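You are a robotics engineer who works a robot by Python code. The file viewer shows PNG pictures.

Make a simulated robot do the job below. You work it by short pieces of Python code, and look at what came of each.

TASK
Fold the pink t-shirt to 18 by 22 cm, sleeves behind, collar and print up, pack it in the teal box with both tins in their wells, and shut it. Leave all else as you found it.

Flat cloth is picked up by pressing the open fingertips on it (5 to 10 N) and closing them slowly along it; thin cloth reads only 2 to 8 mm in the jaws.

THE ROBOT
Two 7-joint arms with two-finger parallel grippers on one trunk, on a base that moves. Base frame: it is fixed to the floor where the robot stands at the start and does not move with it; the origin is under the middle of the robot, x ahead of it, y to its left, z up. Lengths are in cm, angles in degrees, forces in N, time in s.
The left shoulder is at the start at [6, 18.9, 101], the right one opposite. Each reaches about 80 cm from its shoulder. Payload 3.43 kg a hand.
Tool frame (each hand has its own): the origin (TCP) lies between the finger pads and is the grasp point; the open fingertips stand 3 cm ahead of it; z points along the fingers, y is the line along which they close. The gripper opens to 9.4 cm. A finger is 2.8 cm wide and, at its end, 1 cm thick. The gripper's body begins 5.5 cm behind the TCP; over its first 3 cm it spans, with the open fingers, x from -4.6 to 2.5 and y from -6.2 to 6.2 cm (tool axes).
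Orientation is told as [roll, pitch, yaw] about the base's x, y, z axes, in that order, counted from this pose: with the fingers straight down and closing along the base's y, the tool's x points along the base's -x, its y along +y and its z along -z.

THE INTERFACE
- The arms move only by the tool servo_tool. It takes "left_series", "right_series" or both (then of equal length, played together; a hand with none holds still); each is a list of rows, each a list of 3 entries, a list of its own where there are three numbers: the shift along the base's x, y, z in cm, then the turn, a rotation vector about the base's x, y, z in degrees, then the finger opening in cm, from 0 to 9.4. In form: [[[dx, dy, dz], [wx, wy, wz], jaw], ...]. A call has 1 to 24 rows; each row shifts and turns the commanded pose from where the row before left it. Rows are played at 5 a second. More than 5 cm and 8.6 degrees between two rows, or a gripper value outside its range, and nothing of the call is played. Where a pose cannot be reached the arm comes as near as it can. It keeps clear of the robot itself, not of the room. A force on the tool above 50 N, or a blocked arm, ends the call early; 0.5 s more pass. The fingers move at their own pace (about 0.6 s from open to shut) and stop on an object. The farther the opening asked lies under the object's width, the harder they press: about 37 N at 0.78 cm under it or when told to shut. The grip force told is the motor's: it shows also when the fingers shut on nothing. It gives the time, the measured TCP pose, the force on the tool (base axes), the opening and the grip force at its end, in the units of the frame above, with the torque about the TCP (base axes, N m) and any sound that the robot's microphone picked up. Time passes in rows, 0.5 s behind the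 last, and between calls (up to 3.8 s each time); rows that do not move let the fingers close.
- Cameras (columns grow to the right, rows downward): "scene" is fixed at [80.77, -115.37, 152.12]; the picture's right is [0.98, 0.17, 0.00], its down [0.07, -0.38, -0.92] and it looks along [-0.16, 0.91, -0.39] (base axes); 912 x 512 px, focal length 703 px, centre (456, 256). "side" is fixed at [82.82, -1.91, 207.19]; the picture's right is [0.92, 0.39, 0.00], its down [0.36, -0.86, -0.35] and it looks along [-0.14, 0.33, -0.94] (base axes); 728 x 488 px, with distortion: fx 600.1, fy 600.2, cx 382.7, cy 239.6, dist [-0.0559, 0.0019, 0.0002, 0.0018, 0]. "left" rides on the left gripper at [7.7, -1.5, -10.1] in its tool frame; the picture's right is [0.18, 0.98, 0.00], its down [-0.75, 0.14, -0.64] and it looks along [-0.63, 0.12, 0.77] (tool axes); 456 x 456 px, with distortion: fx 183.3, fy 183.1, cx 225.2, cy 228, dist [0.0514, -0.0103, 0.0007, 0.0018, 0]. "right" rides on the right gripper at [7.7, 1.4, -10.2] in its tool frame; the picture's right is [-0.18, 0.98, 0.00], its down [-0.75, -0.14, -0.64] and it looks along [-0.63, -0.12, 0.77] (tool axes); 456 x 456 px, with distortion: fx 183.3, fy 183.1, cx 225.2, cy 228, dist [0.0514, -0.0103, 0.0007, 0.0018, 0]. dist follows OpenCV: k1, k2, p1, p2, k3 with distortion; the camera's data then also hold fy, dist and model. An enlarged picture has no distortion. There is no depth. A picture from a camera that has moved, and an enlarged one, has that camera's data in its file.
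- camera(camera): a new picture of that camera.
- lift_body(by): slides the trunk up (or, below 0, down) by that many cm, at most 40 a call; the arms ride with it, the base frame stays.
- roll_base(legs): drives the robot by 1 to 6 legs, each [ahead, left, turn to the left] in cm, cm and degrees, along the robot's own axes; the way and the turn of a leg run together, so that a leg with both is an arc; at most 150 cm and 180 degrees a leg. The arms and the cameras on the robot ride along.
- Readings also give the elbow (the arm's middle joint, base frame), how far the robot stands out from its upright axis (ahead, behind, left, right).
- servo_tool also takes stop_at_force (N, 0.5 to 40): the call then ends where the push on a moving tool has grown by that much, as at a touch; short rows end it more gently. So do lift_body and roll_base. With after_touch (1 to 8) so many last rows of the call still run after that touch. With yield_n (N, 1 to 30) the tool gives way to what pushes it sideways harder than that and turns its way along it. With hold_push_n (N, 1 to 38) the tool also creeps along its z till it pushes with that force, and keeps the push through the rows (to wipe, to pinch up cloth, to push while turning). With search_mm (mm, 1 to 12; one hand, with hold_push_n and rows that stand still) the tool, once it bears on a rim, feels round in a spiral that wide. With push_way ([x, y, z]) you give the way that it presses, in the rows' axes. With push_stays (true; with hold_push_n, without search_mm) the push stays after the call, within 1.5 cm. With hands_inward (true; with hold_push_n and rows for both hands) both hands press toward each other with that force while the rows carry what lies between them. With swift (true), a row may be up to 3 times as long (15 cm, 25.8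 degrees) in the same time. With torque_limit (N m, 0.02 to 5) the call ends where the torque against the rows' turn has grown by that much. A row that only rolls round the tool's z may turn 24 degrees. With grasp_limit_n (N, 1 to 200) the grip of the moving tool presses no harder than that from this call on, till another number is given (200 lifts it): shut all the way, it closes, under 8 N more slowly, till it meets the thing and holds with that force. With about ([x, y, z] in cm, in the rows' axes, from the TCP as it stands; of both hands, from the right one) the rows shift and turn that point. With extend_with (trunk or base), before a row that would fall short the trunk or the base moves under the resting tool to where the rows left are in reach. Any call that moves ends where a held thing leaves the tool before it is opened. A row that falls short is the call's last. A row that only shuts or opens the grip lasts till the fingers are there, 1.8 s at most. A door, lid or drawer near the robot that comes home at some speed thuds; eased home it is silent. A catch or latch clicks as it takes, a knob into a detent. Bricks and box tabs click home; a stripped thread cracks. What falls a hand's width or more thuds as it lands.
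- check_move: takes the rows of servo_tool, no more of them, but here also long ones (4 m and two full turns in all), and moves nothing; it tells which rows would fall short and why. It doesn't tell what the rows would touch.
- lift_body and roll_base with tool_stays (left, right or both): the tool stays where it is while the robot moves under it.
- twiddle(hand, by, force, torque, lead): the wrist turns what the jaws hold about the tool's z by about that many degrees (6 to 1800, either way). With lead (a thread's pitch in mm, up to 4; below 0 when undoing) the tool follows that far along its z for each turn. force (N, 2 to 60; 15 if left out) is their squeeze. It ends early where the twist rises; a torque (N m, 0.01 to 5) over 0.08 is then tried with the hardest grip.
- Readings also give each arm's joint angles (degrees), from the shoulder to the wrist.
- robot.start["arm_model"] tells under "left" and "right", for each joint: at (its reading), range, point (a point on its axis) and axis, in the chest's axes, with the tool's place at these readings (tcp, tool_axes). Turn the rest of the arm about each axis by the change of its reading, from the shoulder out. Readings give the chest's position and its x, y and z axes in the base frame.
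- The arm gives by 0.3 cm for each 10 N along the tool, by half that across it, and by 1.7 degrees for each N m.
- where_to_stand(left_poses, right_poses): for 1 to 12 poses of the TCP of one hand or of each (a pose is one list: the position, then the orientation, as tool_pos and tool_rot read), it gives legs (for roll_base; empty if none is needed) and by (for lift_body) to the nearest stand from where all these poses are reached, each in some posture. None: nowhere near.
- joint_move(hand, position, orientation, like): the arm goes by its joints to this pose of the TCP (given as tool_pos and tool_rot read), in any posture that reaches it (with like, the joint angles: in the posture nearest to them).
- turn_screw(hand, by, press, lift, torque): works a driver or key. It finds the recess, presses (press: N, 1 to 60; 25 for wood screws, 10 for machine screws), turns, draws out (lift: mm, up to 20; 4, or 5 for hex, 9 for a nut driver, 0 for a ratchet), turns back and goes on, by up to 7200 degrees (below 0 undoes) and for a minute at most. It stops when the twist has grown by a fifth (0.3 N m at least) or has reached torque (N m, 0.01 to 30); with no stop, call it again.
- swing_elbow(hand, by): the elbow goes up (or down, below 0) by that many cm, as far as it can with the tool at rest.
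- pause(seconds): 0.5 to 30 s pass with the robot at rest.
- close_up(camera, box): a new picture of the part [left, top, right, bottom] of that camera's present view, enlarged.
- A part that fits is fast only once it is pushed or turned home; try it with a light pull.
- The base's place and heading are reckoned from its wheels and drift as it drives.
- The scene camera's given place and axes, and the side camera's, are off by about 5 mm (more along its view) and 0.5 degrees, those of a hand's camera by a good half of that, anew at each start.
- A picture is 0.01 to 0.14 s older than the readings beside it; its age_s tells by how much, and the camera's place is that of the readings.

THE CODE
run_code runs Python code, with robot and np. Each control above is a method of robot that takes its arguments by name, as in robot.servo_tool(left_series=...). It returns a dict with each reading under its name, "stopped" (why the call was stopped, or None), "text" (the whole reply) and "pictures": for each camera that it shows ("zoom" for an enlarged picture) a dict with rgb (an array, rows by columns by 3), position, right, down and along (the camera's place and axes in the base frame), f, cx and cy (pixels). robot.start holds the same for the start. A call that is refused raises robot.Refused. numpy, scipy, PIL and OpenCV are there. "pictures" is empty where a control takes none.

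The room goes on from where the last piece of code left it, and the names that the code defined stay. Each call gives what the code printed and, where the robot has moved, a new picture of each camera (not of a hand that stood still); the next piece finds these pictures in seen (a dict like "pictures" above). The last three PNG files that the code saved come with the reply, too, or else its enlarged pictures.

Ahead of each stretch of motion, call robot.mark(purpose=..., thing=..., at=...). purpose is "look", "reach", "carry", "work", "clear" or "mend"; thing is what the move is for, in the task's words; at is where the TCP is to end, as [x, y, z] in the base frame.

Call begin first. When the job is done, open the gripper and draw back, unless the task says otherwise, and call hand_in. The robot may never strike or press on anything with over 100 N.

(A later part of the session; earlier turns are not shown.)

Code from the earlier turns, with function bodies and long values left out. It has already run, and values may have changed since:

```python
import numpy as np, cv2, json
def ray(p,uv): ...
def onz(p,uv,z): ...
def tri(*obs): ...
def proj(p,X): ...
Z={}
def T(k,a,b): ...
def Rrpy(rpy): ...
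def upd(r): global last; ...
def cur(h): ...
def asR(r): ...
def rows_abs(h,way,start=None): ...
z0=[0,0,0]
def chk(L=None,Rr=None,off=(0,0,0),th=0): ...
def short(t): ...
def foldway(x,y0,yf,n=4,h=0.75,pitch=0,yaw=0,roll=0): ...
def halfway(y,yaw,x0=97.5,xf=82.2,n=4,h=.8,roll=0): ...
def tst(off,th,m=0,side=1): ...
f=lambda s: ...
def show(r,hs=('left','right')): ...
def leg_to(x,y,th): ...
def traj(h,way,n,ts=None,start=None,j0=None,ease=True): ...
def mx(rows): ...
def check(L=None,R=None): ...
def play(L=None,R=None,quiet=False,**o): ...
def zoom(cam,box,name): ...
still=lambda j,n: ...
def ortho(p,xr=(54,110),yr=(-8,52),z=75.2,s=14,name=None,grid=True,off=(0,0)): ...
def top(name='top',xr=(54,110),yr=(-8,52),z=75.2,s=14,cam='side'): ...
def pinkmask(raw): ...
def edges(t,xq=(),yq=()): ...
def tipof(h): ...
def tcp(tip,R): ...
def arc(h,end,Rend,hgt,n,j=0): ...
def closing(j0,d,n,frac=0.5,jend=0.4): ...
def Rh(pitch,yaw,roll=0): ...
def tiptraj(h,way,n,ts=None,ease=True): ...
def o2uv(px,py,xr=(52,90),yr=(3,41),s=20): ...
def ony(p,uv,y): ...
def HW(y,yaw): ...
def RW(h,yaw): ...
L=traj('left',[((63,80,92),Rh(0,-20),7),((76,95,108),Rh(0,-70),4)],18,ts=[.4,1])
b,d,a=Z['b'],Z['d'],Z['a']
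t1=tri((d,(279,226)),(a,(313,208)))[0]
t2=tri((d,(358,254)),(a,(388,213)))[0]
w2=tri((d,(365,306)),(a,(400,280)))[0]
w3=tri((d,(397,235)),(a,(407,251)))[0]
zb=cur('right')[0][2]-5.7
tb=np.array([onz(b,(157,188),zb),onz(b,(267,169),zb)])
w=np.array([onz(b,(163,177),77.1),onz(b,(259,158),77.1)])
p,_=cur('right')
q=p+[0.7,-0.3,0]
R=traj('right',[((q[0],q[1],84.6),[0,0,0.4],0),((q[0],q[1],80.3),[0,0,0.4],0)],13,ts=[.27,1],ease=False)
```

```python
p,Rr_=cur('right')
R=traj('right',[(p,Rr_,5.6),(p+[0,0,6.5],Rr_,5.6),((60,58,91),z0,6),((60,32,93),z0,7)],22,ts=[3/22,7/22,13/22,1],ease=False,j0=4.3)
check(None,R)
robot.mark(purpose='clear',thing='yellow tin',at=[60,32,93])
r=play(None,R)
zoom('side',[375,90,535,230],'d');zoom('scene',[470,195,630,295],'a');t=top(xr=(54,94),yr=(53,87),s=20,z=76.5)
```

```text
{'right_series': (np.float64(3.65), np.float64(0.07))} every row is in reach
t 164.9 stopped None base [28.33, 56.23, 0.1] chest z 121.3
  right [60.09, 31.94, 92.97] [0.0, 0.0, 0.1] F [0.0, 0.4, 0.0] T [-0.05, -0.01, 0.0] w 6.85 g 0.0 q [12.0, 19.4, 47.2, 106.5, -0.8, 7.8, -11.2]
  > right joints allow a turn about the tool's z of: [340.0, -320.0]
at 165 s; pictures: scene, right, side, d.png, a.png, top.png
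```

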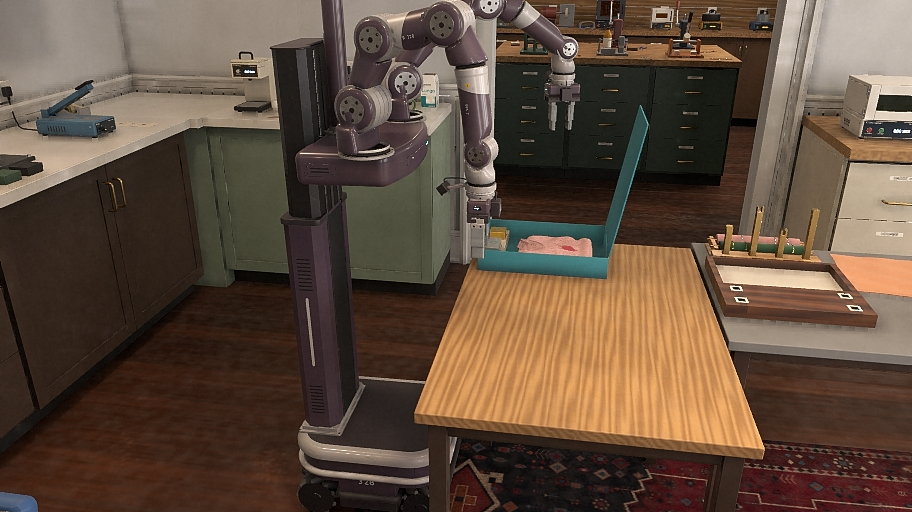

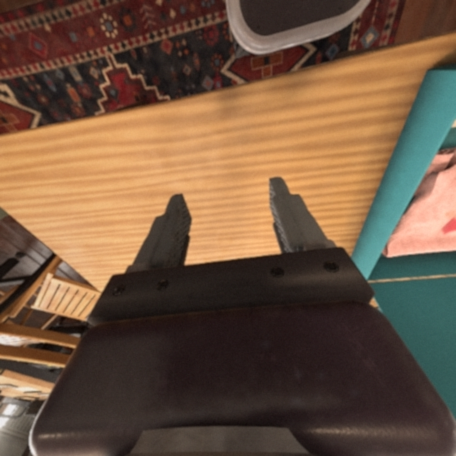

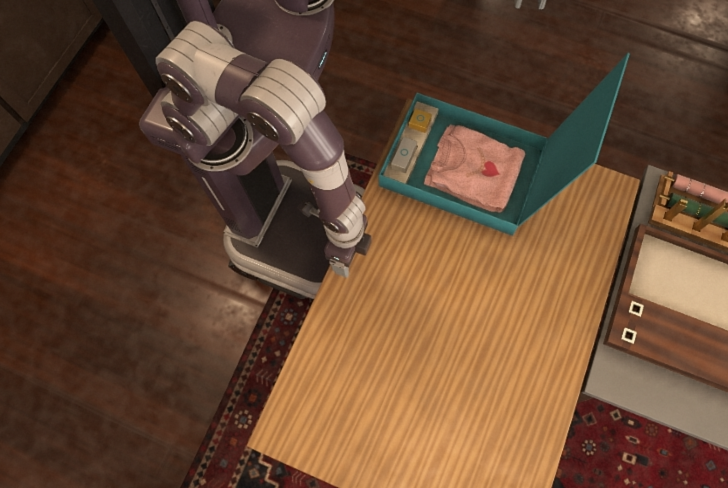

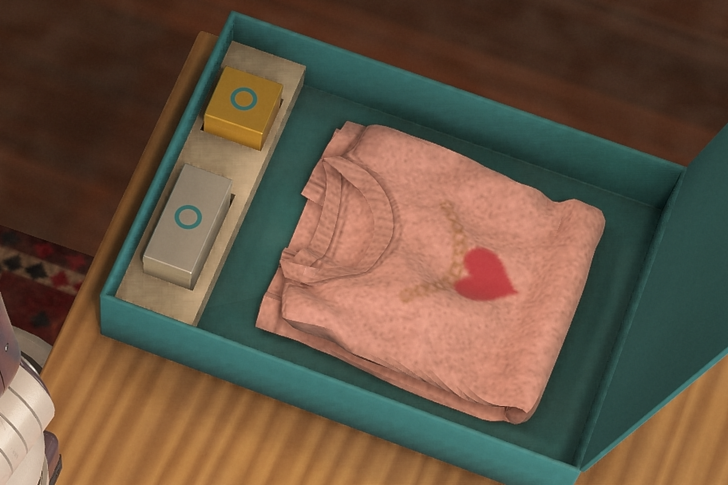

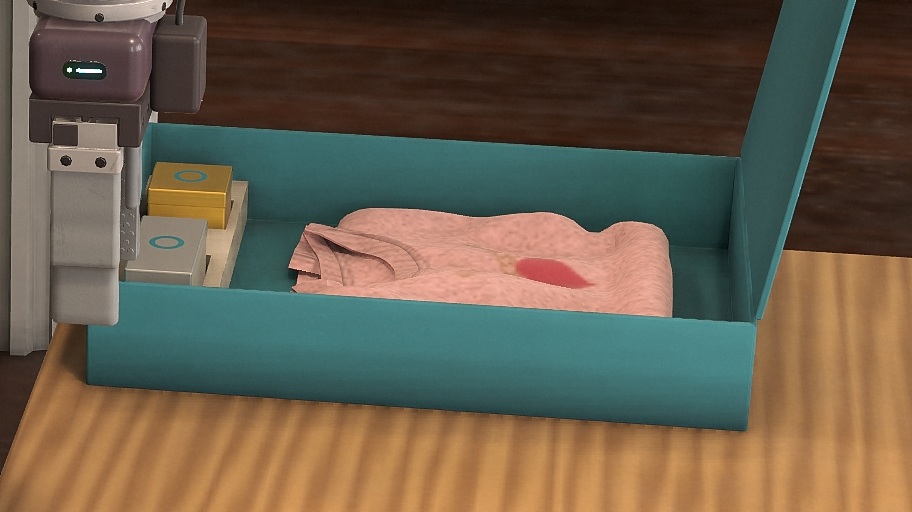

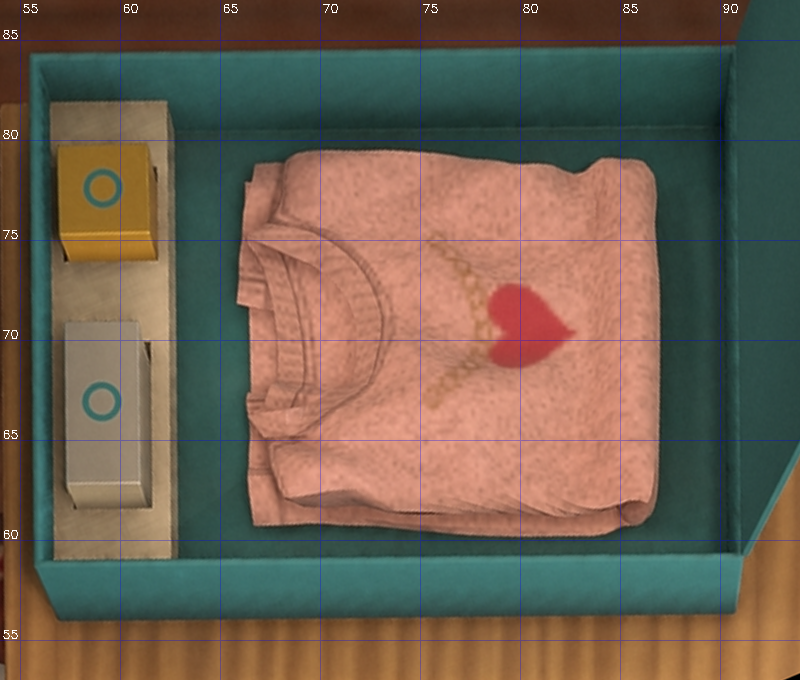

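```python
zoom('scene',[570,95,690,185],'b');zoom('side',[570,40,670,175],'c')
Hh=np.array([90.65,80.3]);RL=35.85
def lidpose(th,phi,d,lat,y=74):
    a=np.radians(th);E=Hh+RL*np.array([-np.cos(a),np.sin(a)])+0.18*np.array([np.sin(a),np.cos(a)])
    p=np.radians(phi);f=np.array([-np.sin(p),-np.cos(p)]);n=np.array([np.cos(p),-np.sin(p)])
    C=E+d*f-lat*n;R=Rh(phi,-90)
    return tcp((C[0],y,C[1]),R),R
for phi in (-35,-42):
    pre=lidpose(100.2,phi,-3,1.0);ins=lidpose(100.2,phi,2.3,1.0)
    L=traj('left',[((83,84,115),Rh(-22,-85),3.6),(pre[0],pre[1],3.6)],12)
    check(L+[(ins[0],ins[1],3.6)],None)
for bx in (16,13):
  for pe in (-42,-50):
    W=[((76-28.3+bx,90,112),Rh(-15,-80),3.6)]+[(*lidpose(th,ph,d,lat),3) for th,ph,d,lat in [(78,-40,2.3,0),(65,-40,2.3,0),(50,-42,2.3,0),(35,pe,2.3,0),(20,pe,2.2,-.6),(8,pe,1.8,-1),(0,pe,1.3,-1.2)]]
    W+=[(W[-1][0]+[-3,0,0],W[-1][1],3)]
    print(bx,pe,short(chk(W,None,(bx,56.2,0))))
```

```text
{'left_series': (np.float64(5.3), np.float64(5.49))} every row is in reach
{'left_series': (np.float64(5.3), np.float64(5.4))} every row is in reach
16 -42 left hand would fall short: row 5, 6, 7, 8, 9 (row 5: joint 2 at its end (1 is at the shoulder); short by 9.1 cm and 0.0 degrees
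16 -50 left hand would fall short: row 5, 6, 7, 8, 9 (row 5: joint 2 at its end (1 is at the shoulder); short by 9.3 cm and 8.0 degrees
13 -42 left hand would fall short: row 5, 6, 7, 8, 9 (row 5: joint 2 at its end (1 is at the shoulder); short by 5.6 cm and 0.0 degrees
13 -50 left hand would fall short: row 5, 6, 7, 8, 9 (row 5: joint 2 at its end (1 is at the shoulder); short by 7.4 cm and 6.0 degrees
at 165 s; pictures: scene, side, b.png, c.png
```

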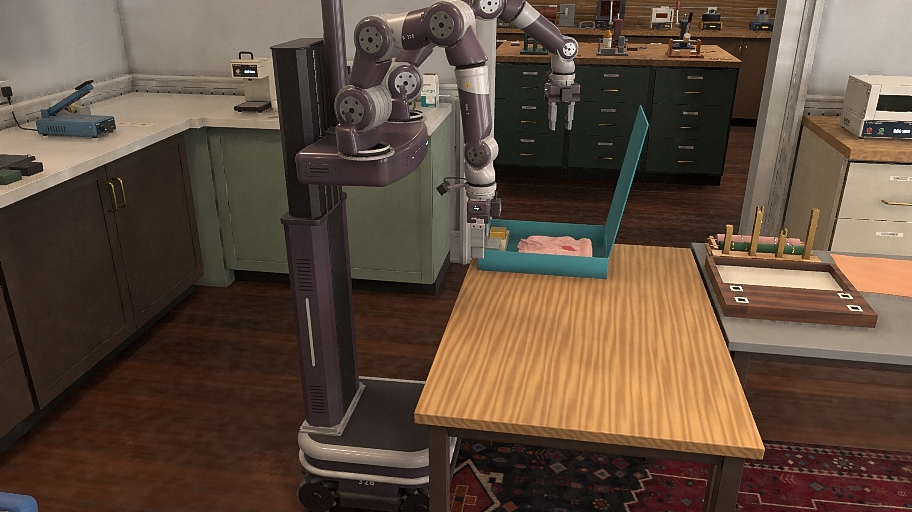

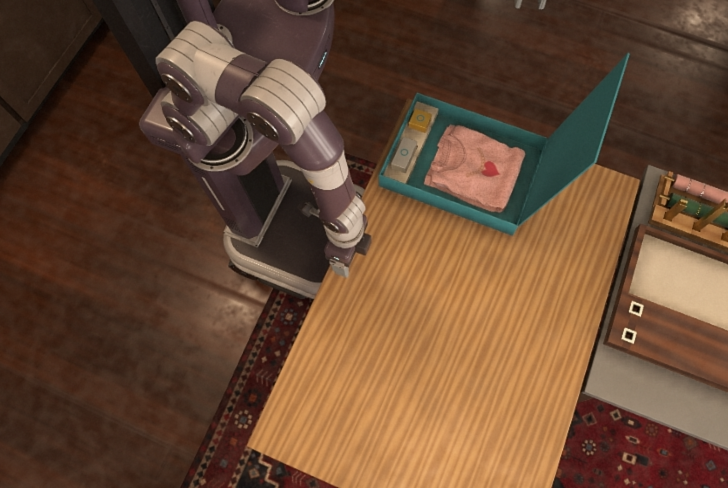

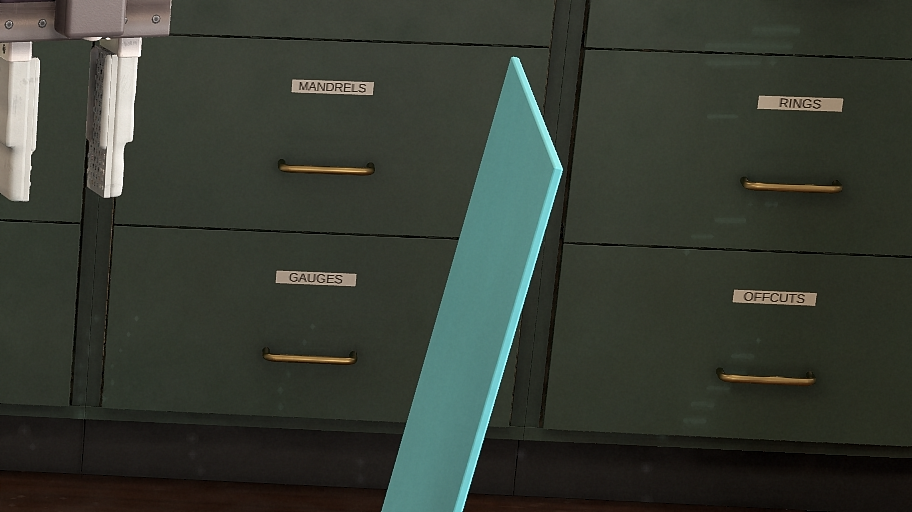

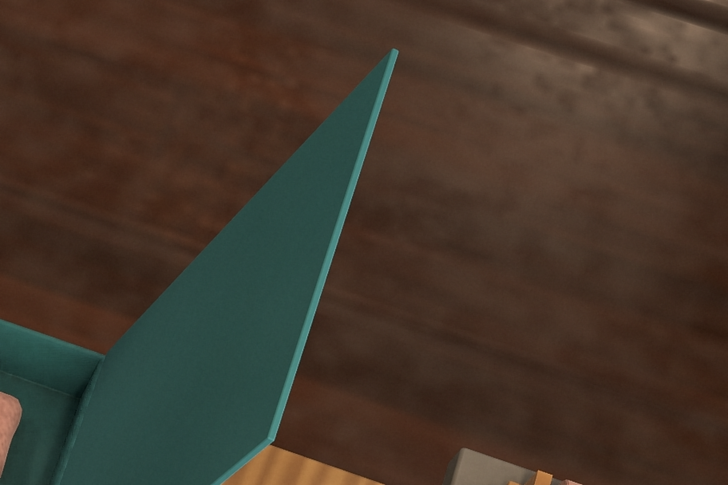

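```python
e1=tri((Z['b'],(558,168)),(Z['c'],(271,439)))[0];e2=tri((Z['b'],(514,57)),(Z['c'],(395,49)))[0];print(e1,e2)
def lidway(ths,pe,y,pm=-40):
    out=[]
    for th in ths:
        ph=np.interp(th,[0,25,60,80],[pe,pe,pm,-40]);d=np.interp(th,[0,8,20],[1.3,1.8,2.3]);lat=np.interp(th,[0,20,40],[-1.2,-.6,0])
        out.append((*lidpose(th,ph,d,lat,y),3))
    return out
for y in (61,65):
  pre=lidpose(100.2,-40,-3,1.0,y);ins=lidpose(100.2,-40,2.3,1.0,y)
  L=traj('left',[((83,82,115),Rh(-22,-85),3.6),(pre[0],pre[1],3.6)],12)
  check(L+[(ins[0],ins[1],3.6)],None)
  for bx in (16,12,8):
    for pe in (-35,-45):
      W=[((80-28.3+bx,86,113),Rh(-18,-80),3.6),((86-28.3+bx,72,117),Rh(-32,-88),3.6)]+lidway(np.linspace(78 if bx>14 else 70 if bx>10 else 64,0,19),pe,y)
      W+=[(W[-1][0]+[-3,0,0],W[-1][1],3)]
      print(y,bx,pe,short(chk(W,None,(bx,56.2,0))))
```

```text
[ 97.23  57.32 115.83] [ 96.96  82.27 115.81]
{'left_series': (np.float64(5.3), np.float64(6.82))} every row is in reach
61 16 -35 every row is in reach
61 16 -45 every row is in reach
61 12 -35 every row is in reach
61 12 -45 every row is in reach
61 8 -35 every row is in reach
61 8 -45 every row is in reach
{'left_series': (np.float64(5.3), np.float64(6.22))} every row is in reach
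65 16 -35 every row is in reach
65 16 -45 every row is in reach
65 12 -35 every row is in reach
65 12 -45 every row is in reach
65 8 -35 every row is in reach
65 8 -45 every row is in reach
at 165 s; pictures: scene, side
```

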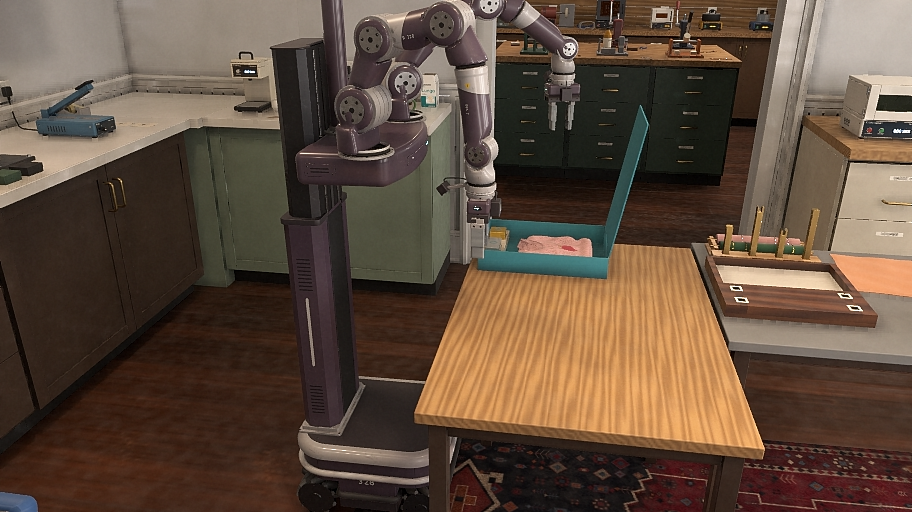

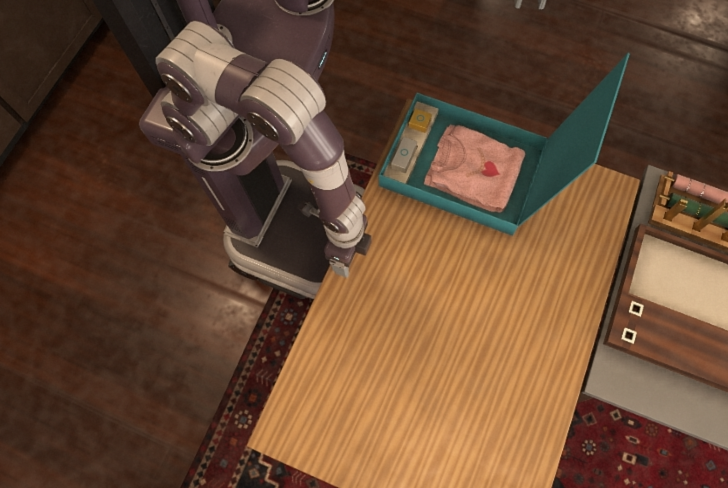

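```python
pre=lidpose(100.2,-38,-2.5,1.0,64)
L=traj('left',[((83,82,115),Rh(-22,-85),3.8),(pre[0]+[-4,3,1.5],pre[1],3.8),(pre[0],pre[1],3.8)],15,ts=[.42,.82,1])
check(L,None)
robot.mark(purpose='reach',thing='lid of the teal box',at=[float(v) for v in lidpose(100.2,-38,2.3,1.0,64)[0]])
r=play(L,None)
zoom('scene',[580,70,700,160],'b');zoom('side',[550,70,670,190],'c')
```

```text
{'left_series': (np.float64(3.89), np.float64(5.05))} every row is in reach
t 168.2 stopped None base [28.33, 56.23, 0.1] chest z 121.31
  left [92.99, 63.91, 119.25] [37.9, 0.2, -89.8] F [0.0, -0.2, -0.2] T [0.02, -0.02, 0.0] w 3.93 g 0.1 q [-13.6, 32.5, 18.5, 61.8, -16.0, 31.8, -65.5]
  > left joints allow a turn about the tool's z of: [110.0, -240.0]
at 168 s; pictures: scene, left, side, b.png, c.png
```

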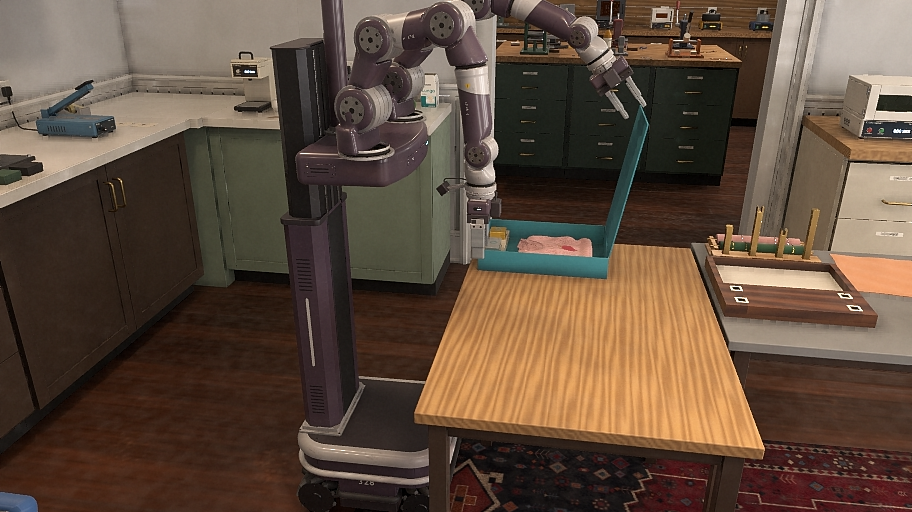

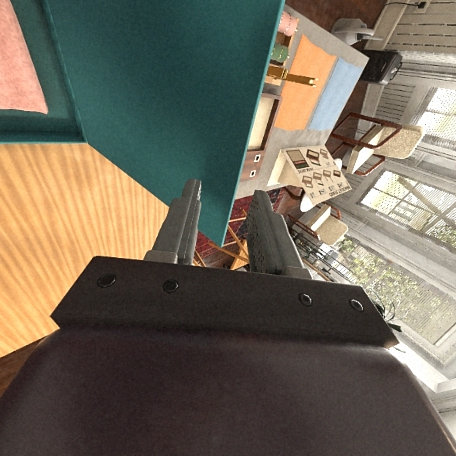

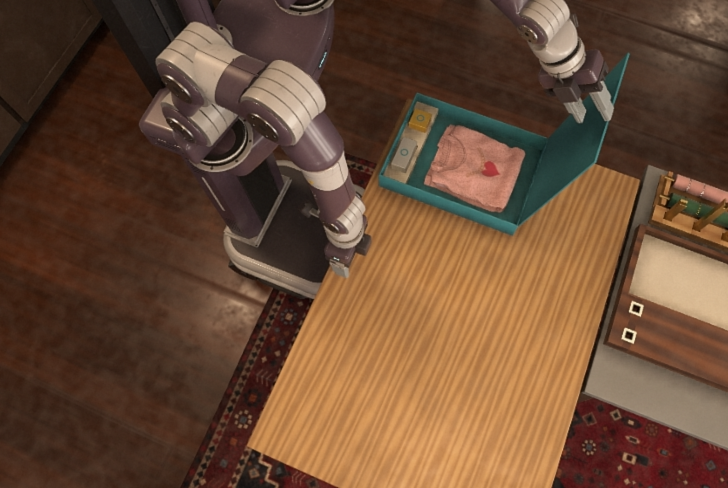

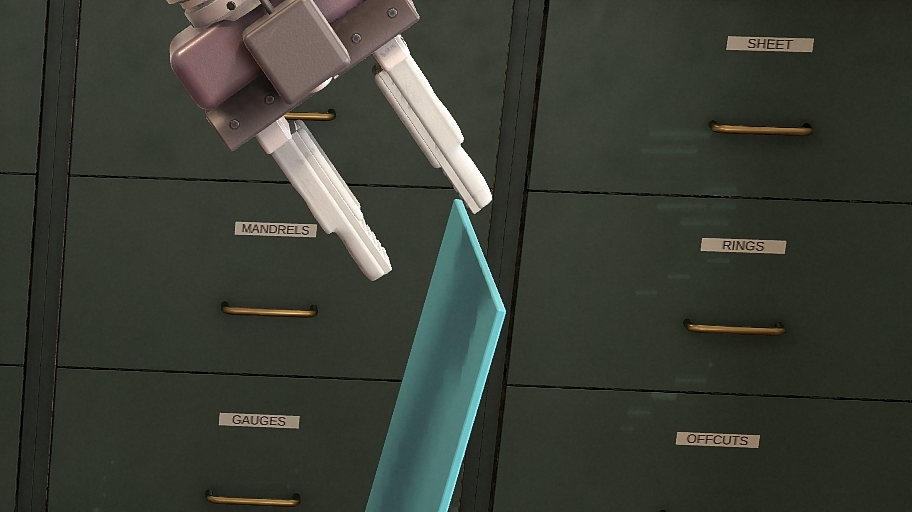

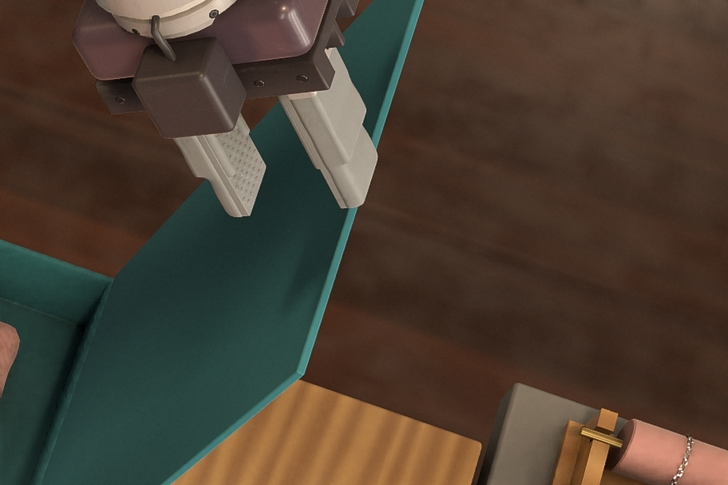

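```python
fa=tri((Z['b'],(473,213)),(Z['c'],(343,209)))[0];ne=tri((Z['b'],(391,270)),(Z['c'],(250,215)))[0]
t=tipof('left');Rl=cur('left')[1]
print('far pad tip',fa,'near pad tip',ne,'mid',(fa+ne)/2,'told',t)
print('edge world',e1+(e2-e1)*0.28)
```

```text
far pad tip [ 96.27  63.93 118.62] near pad tip [ 93.    63.97 116.01] mid [ 94.63  63.95 117.31] told [ 94.83  63.92 116.88]
edge world [ 97.15  64.3  115.83]
at 168 s; pictures: none, as the robot has not moved
```

```python
Hh=np.array([91.0,80.3]);RL=35.65
def LP(th,phi,d,lat,w): 
    q,R=lidpose(th,phi,d,lat,64);return (q,R,w)
L=traj('left',[LP(100,-38,0,1.7,5),LP(100,-38,2.8,1.7,5)],6)
r=play(L,None,grasp_limit_n=200)
ths=np.linspace(99.8,88,10)
L=[LP(100,-38,2.8,2.3,5)]+[LP(th,-38,np.interp(th,[88,100],[2.55,2.8]),np.interp(th,[88,98],[1.6,2.4]),np.interp(th,[88,98],[3.4,5])) for th in ths]
robot.mark(purpose='work',thing='shut the lid of the teal box',at=[float(v) for v in LP(0,-45,1.3,-1.2,3)[0]])
r=play(L,None,stop_at_force=6)
zoom('scene',[560,70,700,175],'b')
```

```text
t 169.9 stopped None base [28.33, 56.23, 0.1] chest z 121.31
  left [95.88, 64.04, 114.45] [38.1, -0.2, -89.9] F [0.2, -0.4, -0.2] T [0.05, 0.01, 0.03] w 4.95 g 0.1 q [-12.6, 42.0, 17.6, 55.6, -15.3, 29.0, -66.4]
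  > left joints allow a turn about the tool's z of: [110.0, -240.0]
t 174.1 stopped None base [28.33, 56.23, 0.1] chest z 121.31
  left [88.46, 63.94, 115.36] [38.2, 0.1, -90.2] F [0.0, -1.4, 0.9] T [0.05, -0.01, 0.0] w 3.38 g 0.5 q [-14.7, 22.6, 28.3, 73.8, -25.4, 20.7, -54.5]
  > left joints allow a turn about the tool's z of: [120.0, -230.0]
at 174 s; pictures: scene, left, side, b.png
```

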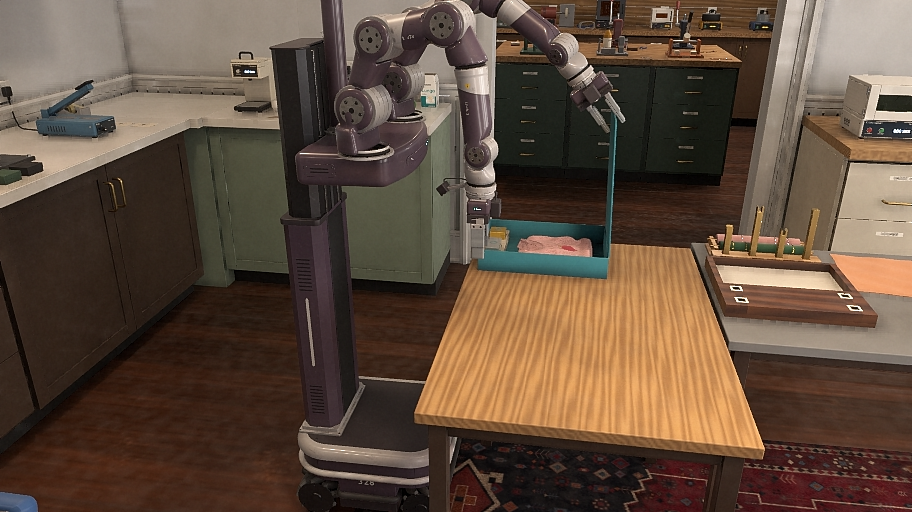

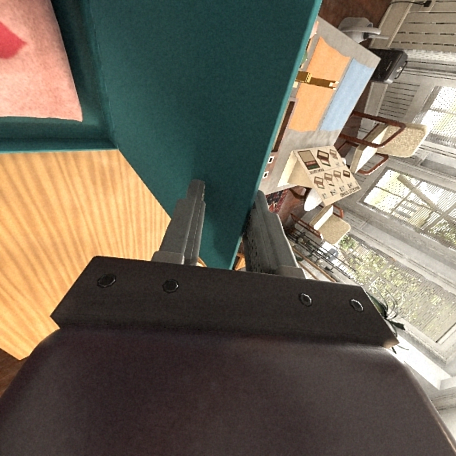

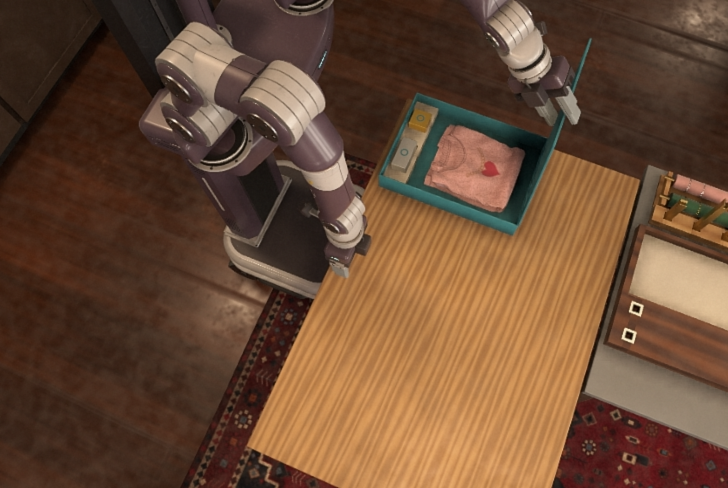

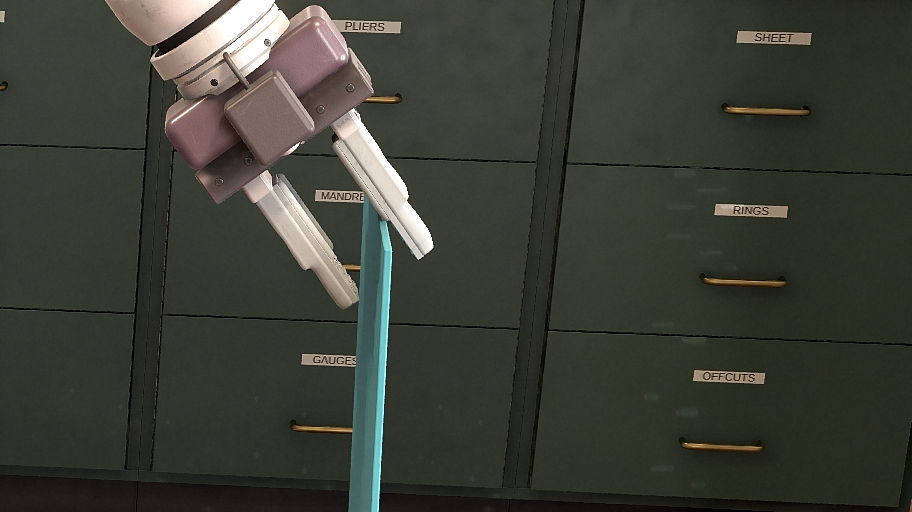

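```python
ths=88-18*(0.5-0.5*np.cos(np.pi*np.arange(1,10)/9))
L=[LP(th,-38,2.5,np.interp(th,[70,88],[1.0,1.6]),np.interp(th,[70,88],[2.4,3.4])) for th in ths]
check(L,None)
r=play(L,None)
r=upd(robot.roll_base(legs=[[-13,0,0]],tool_stays='left'));show(r)
zoom('scene',[510,80,660,285],'b')
```

```text
{'left_series': (np.float64(1.85), np.float64(0.3))} every row is in reach
t 176.8 stopped None base [28.33, 56.23, 0.1] chest z 121.28
  left [77.86, 64.07, 113.67] [38.1, -0.1, -90.2] F [0.2, -0.5, -0.5] T [0.05, 0.01, 0.03] w 2.48 g 0.5 q [-18.9, -3.9, 50.5, 87.5, -48.1, 15.0, -27.8]
  > left joints allow a turn about the tool's z of: [190.0, -210.0]
t 180.1 stopped None base [15.82, 56.7, -0.0] chest z 121.31
  left [78.2, 63.88, 113.63] [38.1, 0.0, -90.2] F [-0.5, -0.3, -0.2] T [0.03, -0.04, 0.02] w 2.48 g 0.2 q [-13.9, 29.9, 24.6, 70.0, -23.7, 20.6, -56.8]
  right [47.43, 31.72, 92.9] [0.1, 0.0, 0.1] F [0.1, -0.1, 0.0] T [0.02, 0.01, 0.0] w 6.85 g 0.0 q [11.9, 19.5, 47.3, 106.4, -0.8, 7.7, -11.1]
at 180 s; pictures: scene, right, left, side, b.png
```

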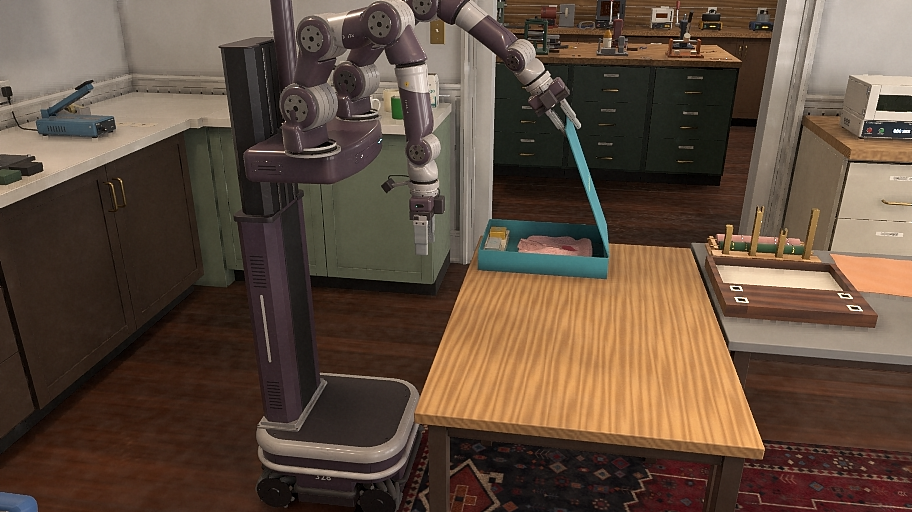

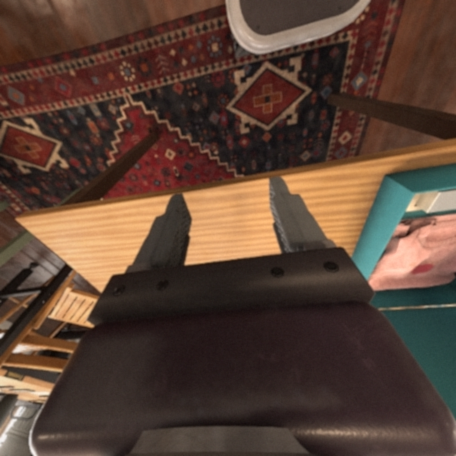

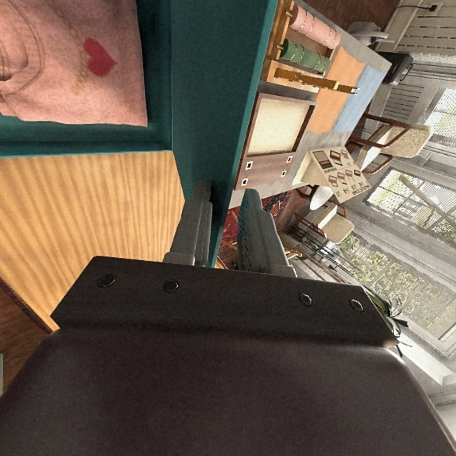

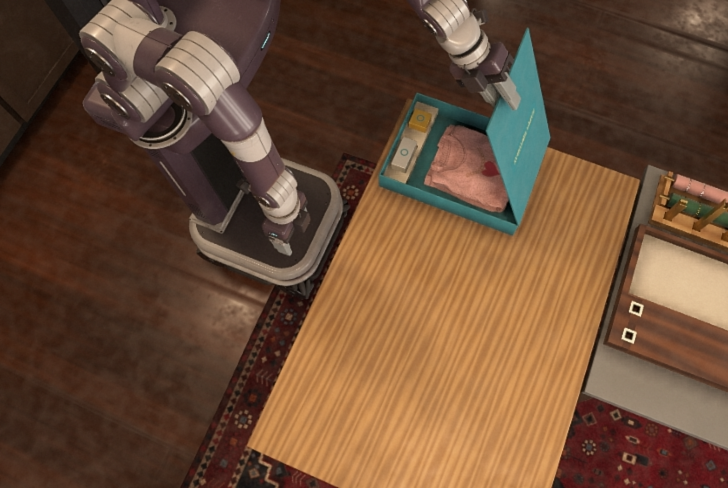

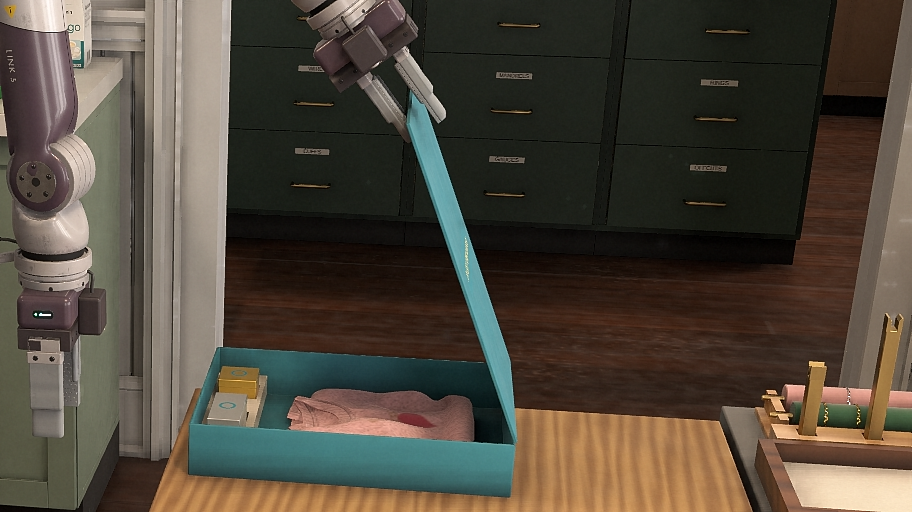

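```python
def LW(th):
    ph=np.interp(th,[0,25,60,70],[-45,-45,-40,-38]);d=np.interp(th,[0,3,8,20,70],[1.35,1.5,2.0,2.4,2.5])
    w=np.interp(th,[20,45],[2.8,2.4]);lat=np.interp(th,[45,70],[-w/2+0.1,0.6])
    return LP(th,ph,d,lat,w)
u=np.arange(1,21)/20;ths=69.5-62.5*(0.4*u+0.6*(0.5-0.5*np.cos(np.pi*u)))
L=[LW(th) for th in ths]
check(L+[LW(3),LW(0),(LW(0)[0]+[-3,0,-0.3],LW(0)[1],2.8)],None)
r=play(L,None)
zoom('scene',[430,195,550,285],'b');zoom('side',[350,90,470,210],'c');zoom('left',[150,110,310,270],'d')
```

```text
{'left_series': (np.float64(3.01), np.float64(0.6))} every row is in reach
t 184.9 stopped None base [15.83, 56.7, -0.0] chest z 120.97
  left [55.72, 63.98, 86.49] [45.0, 0.1, -90.0] F [-0.6, 0.0, -0.6] T [0.05, 0.0, 0.02] w 2.81 g 0.6 q [-28.1, 22.6, 84.9, 72.2, -151.7, 43.8, 89.6]
  > left joints allow a turn about the tool's z of: [270.0, -80.0]
at 185 s; pictures: scene, left, side, b.png, c.png, d.png
```

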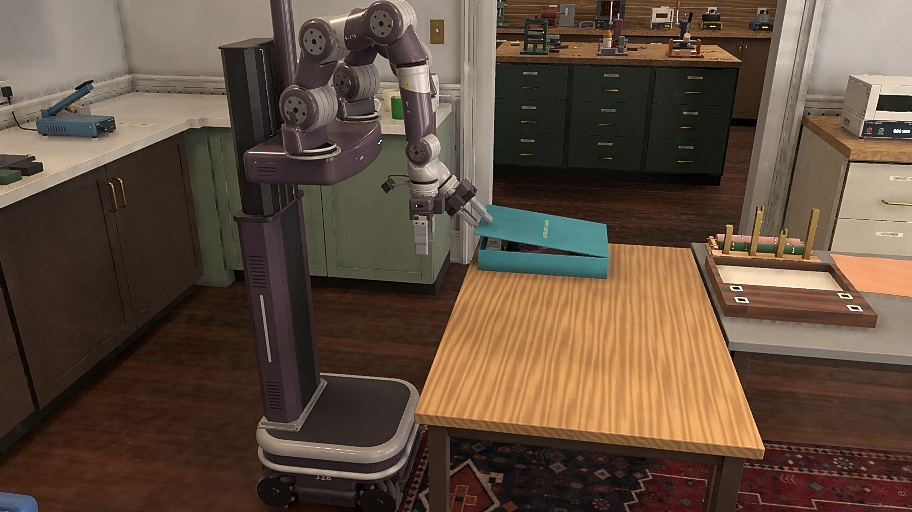

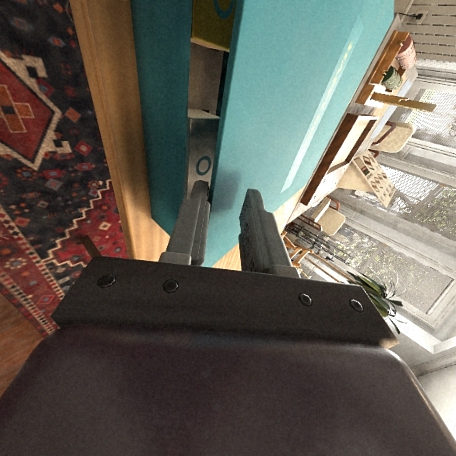

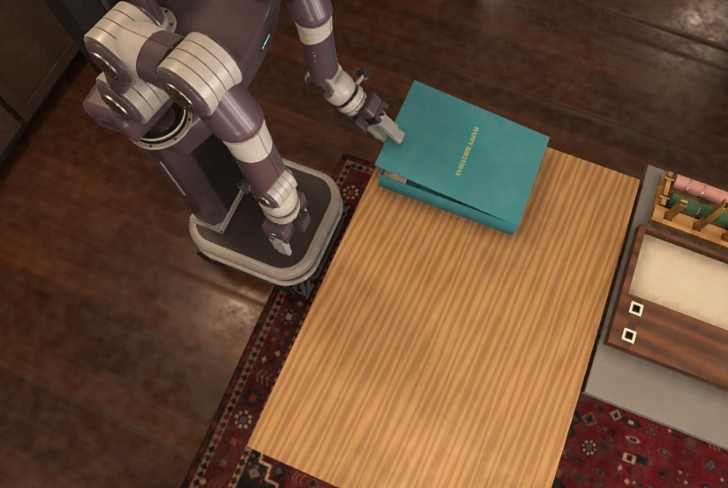

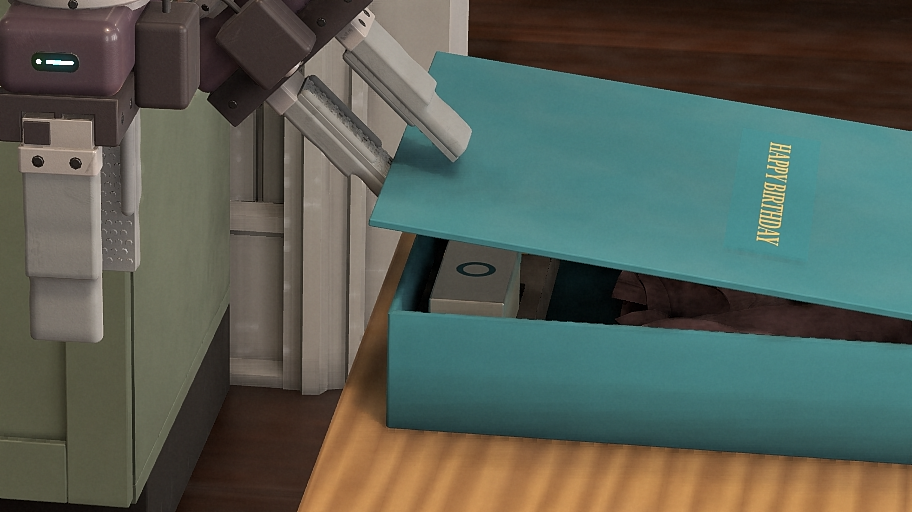

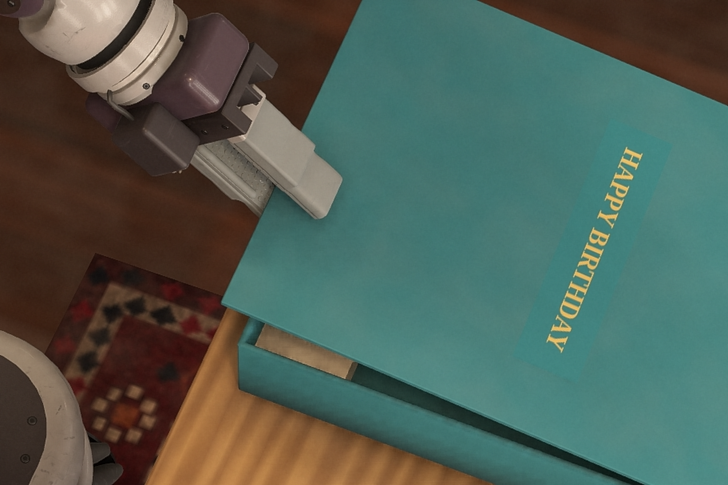

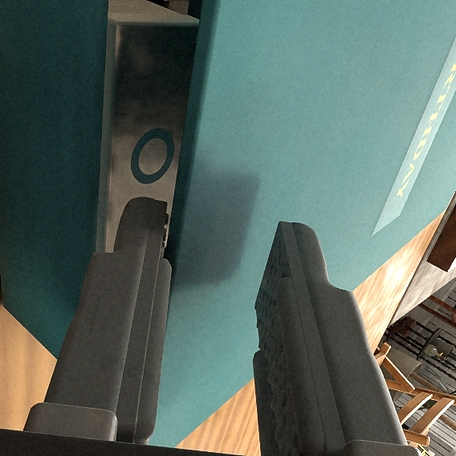

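```python
up=tri((Z['b'],(452,162)),(Z['c'],(316,219)))[0];lc=tri((Z['b'],(369,224)),(Z['c'],(222,304)))[0];wc=tri((Z['b'],(388,312)),(Z['c'],(238,343)))[0]
t=tipof('left');n=np.array([.7071,0,.7071])
print('upper pad tip',up,'told',t+n*1.5,'lower tip world',up-n*3.0,'lid corner',lc,'wall corner',wc)
```

```text
upper pad tip [58.77 63.42 85.91] told [58.9  63.98 85.43] lower tip world [56.65 63.42 83.79] lid corner [55.78 56.72 85.07] wall corner [56.7  56.85 80.66]
at 185 s; pictures: none, as the robot has not moved
```

```python
def sh(w,v): return (w[0]+np.array(v),w[1],w[2])
p0,Rl=cur('left');pe=LW(0)[0]+[0.2,0,0]
L=[(p0+(pe-p0)*s+np.array([-0.12*np.sin(np.pi*s),0,0]),Rl,2.8) for s in (0.12,0.3,0.48,0.64,0.77,0.87,0.94,1.0)]+[(pe+[0,0,-0.2],Rl,2.8),(pe+[-0.1,0,-0.4],Rl,2.8)]
r=play(L,None,stop_at_force=6)
zoom('scene',[430,205,550,295],'b');zoom('left',[150,110,310,270],'d')
```

```text
t 187.6 stopped None base [15.84, 56.7, -0.0] chest z 120.98
  left [55.25, 64.04, 82.15] [45.0, 0.1, -90.0] F [0.1, -0.1, -0.2] T [0.02, 0.0, 0.0] w 2.78 g 0.1 q [-28.6, 33.8, 85.4, 63.0, -152.4, 46.2, 91.5]
  > left joints allow a turn about the tool's z of: [270.0, -80.0]
  > heard: click
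at 188 s; pictures: scene, left, side, b.png, d.png
```

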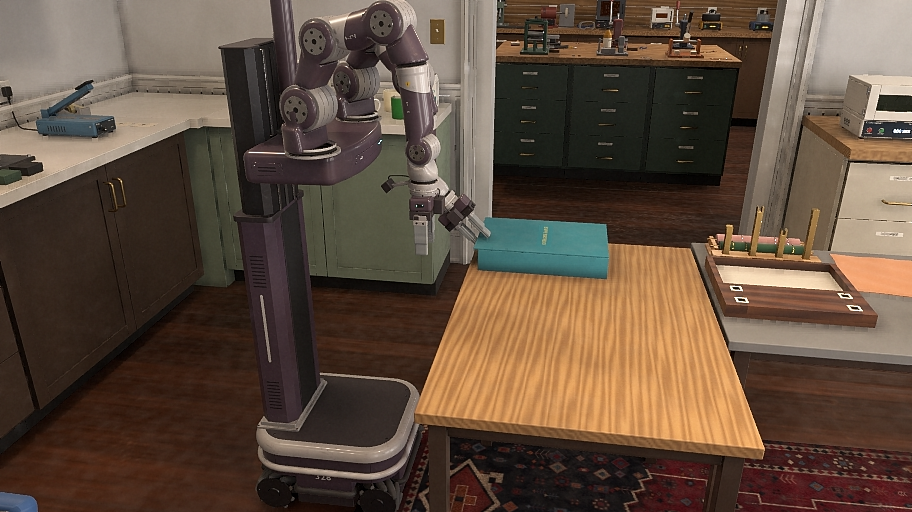

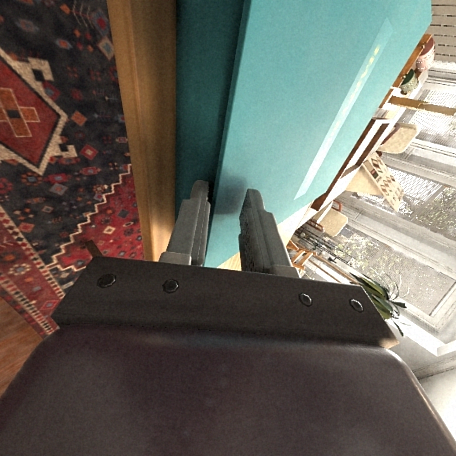

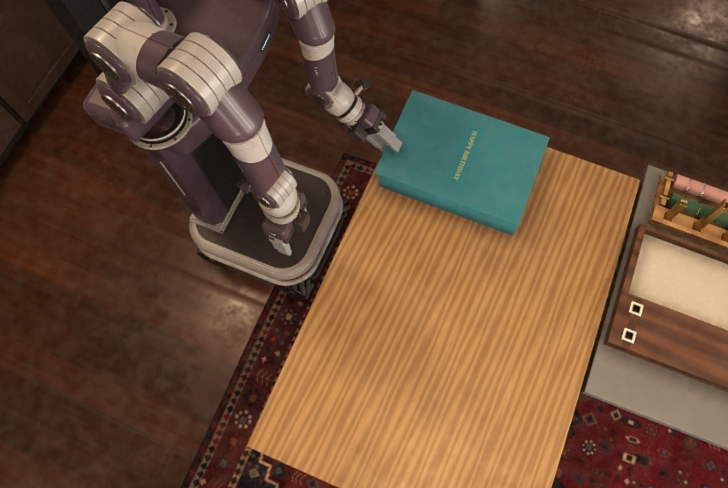

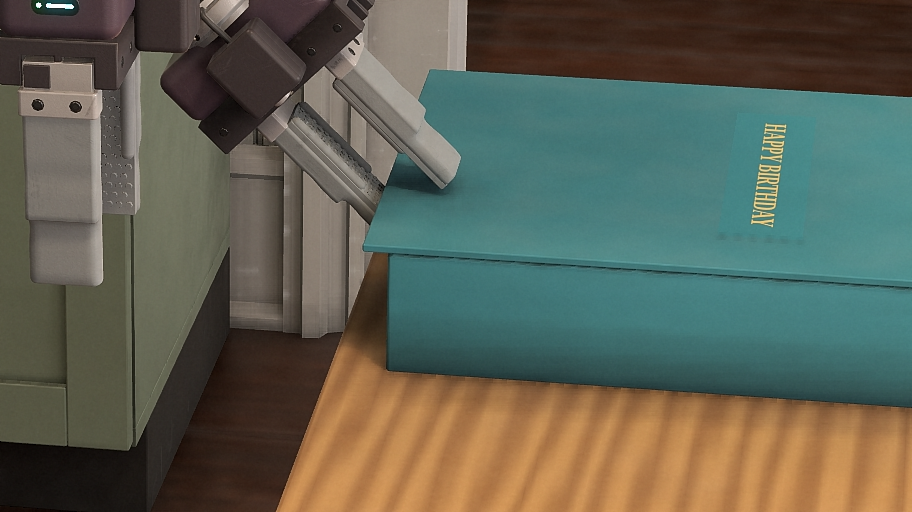

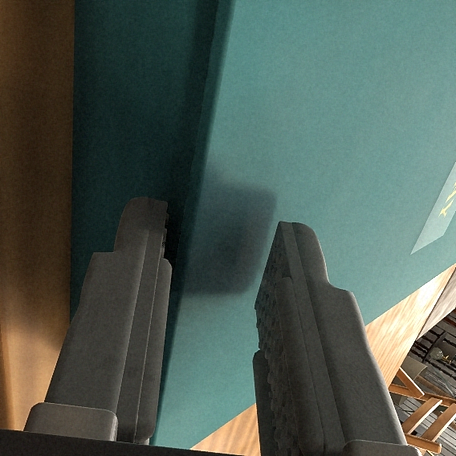

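```python
p0,Rl=cur('left')
L=traj('left',[(p0+[-3.2,0,0.3],Rl,2.8),(p0+[-5.5,1,4],Rh(-36,-90),5.5),(p0+[-7,4,11],Rh(-22,-90),9.4)],13,ts=[.35,.65,1])
check(L,None)
```

```text
{'left_series': (np.float64(2.16), np.float64(3.81))} every row is in reach
at 188 s; pictures: scene, side
```

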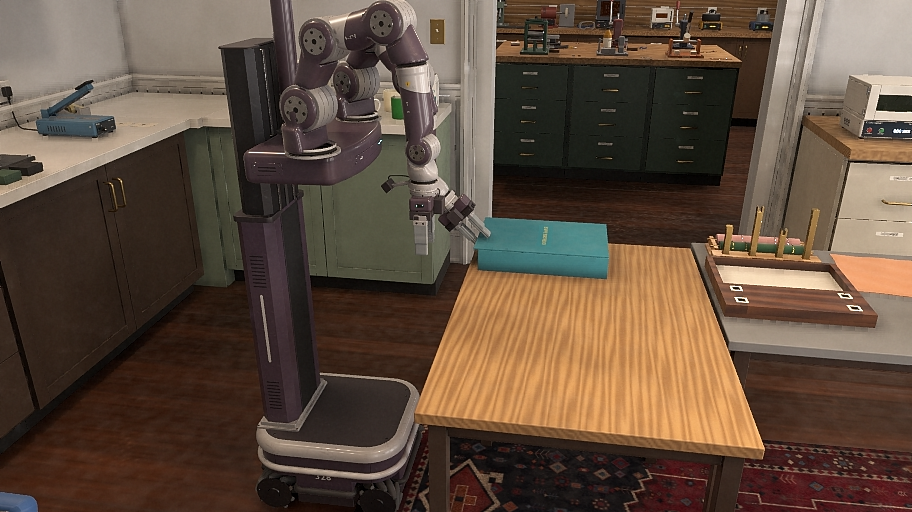

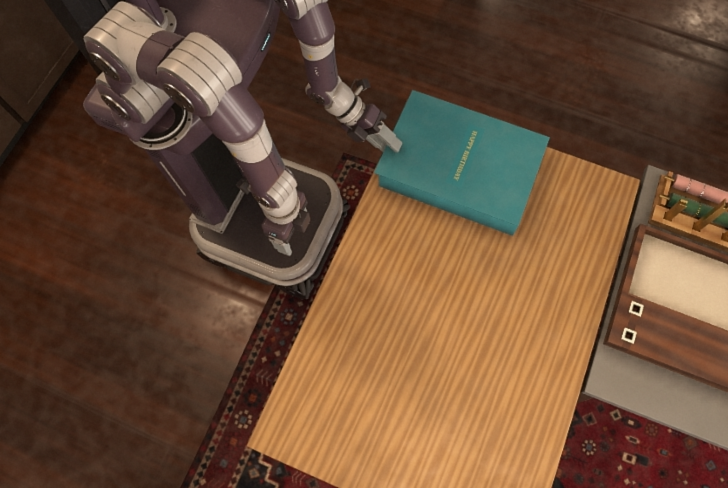

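```python
robot.mark(purpose='clear',thing='teal box',at=[float(v) for v in L[-1][0]])
pr,Rr_=cur('right')
r=play(L,[(pr,Rr_,float(j)) for j in np.linspace(7,9.4,13)])
zoom('scene',[465,200,620,290],'b');zoom('side',[360,75,565,245],'c')
```

```text
t 191.2 stopped None base [15.84, 56.7, -0.0] chest z 120.97
  left [48.18, 68.05, 93.09] [21.8, -0.3, -89.9] F [0.2, 0.0, -0.4] T [0.0, 0.01, -0.01] w 9.2 g 0.2 q [-19.0, -0.1, 72.5, 103.0, -156.8, 16.6, 85.8]
  right [47.36, 31.82, 92.96] [0.1, 0.1, 0.1] F [0.0, 0.1, 0.1] T [0.0, 0.0, 0.0] w 9.15 g 0.0 q [11.7, 20.3, 44.8, 108.2, -1.2, 7.7, -10.6]
  > left joints allow a turn about the tool's z of: [260.0, -100.0]
  > right joints allow a turn about the tool's z of: [340.0, -320.0]
at 191 s; pictures: scene, right, left, side, b.png, c.png
```

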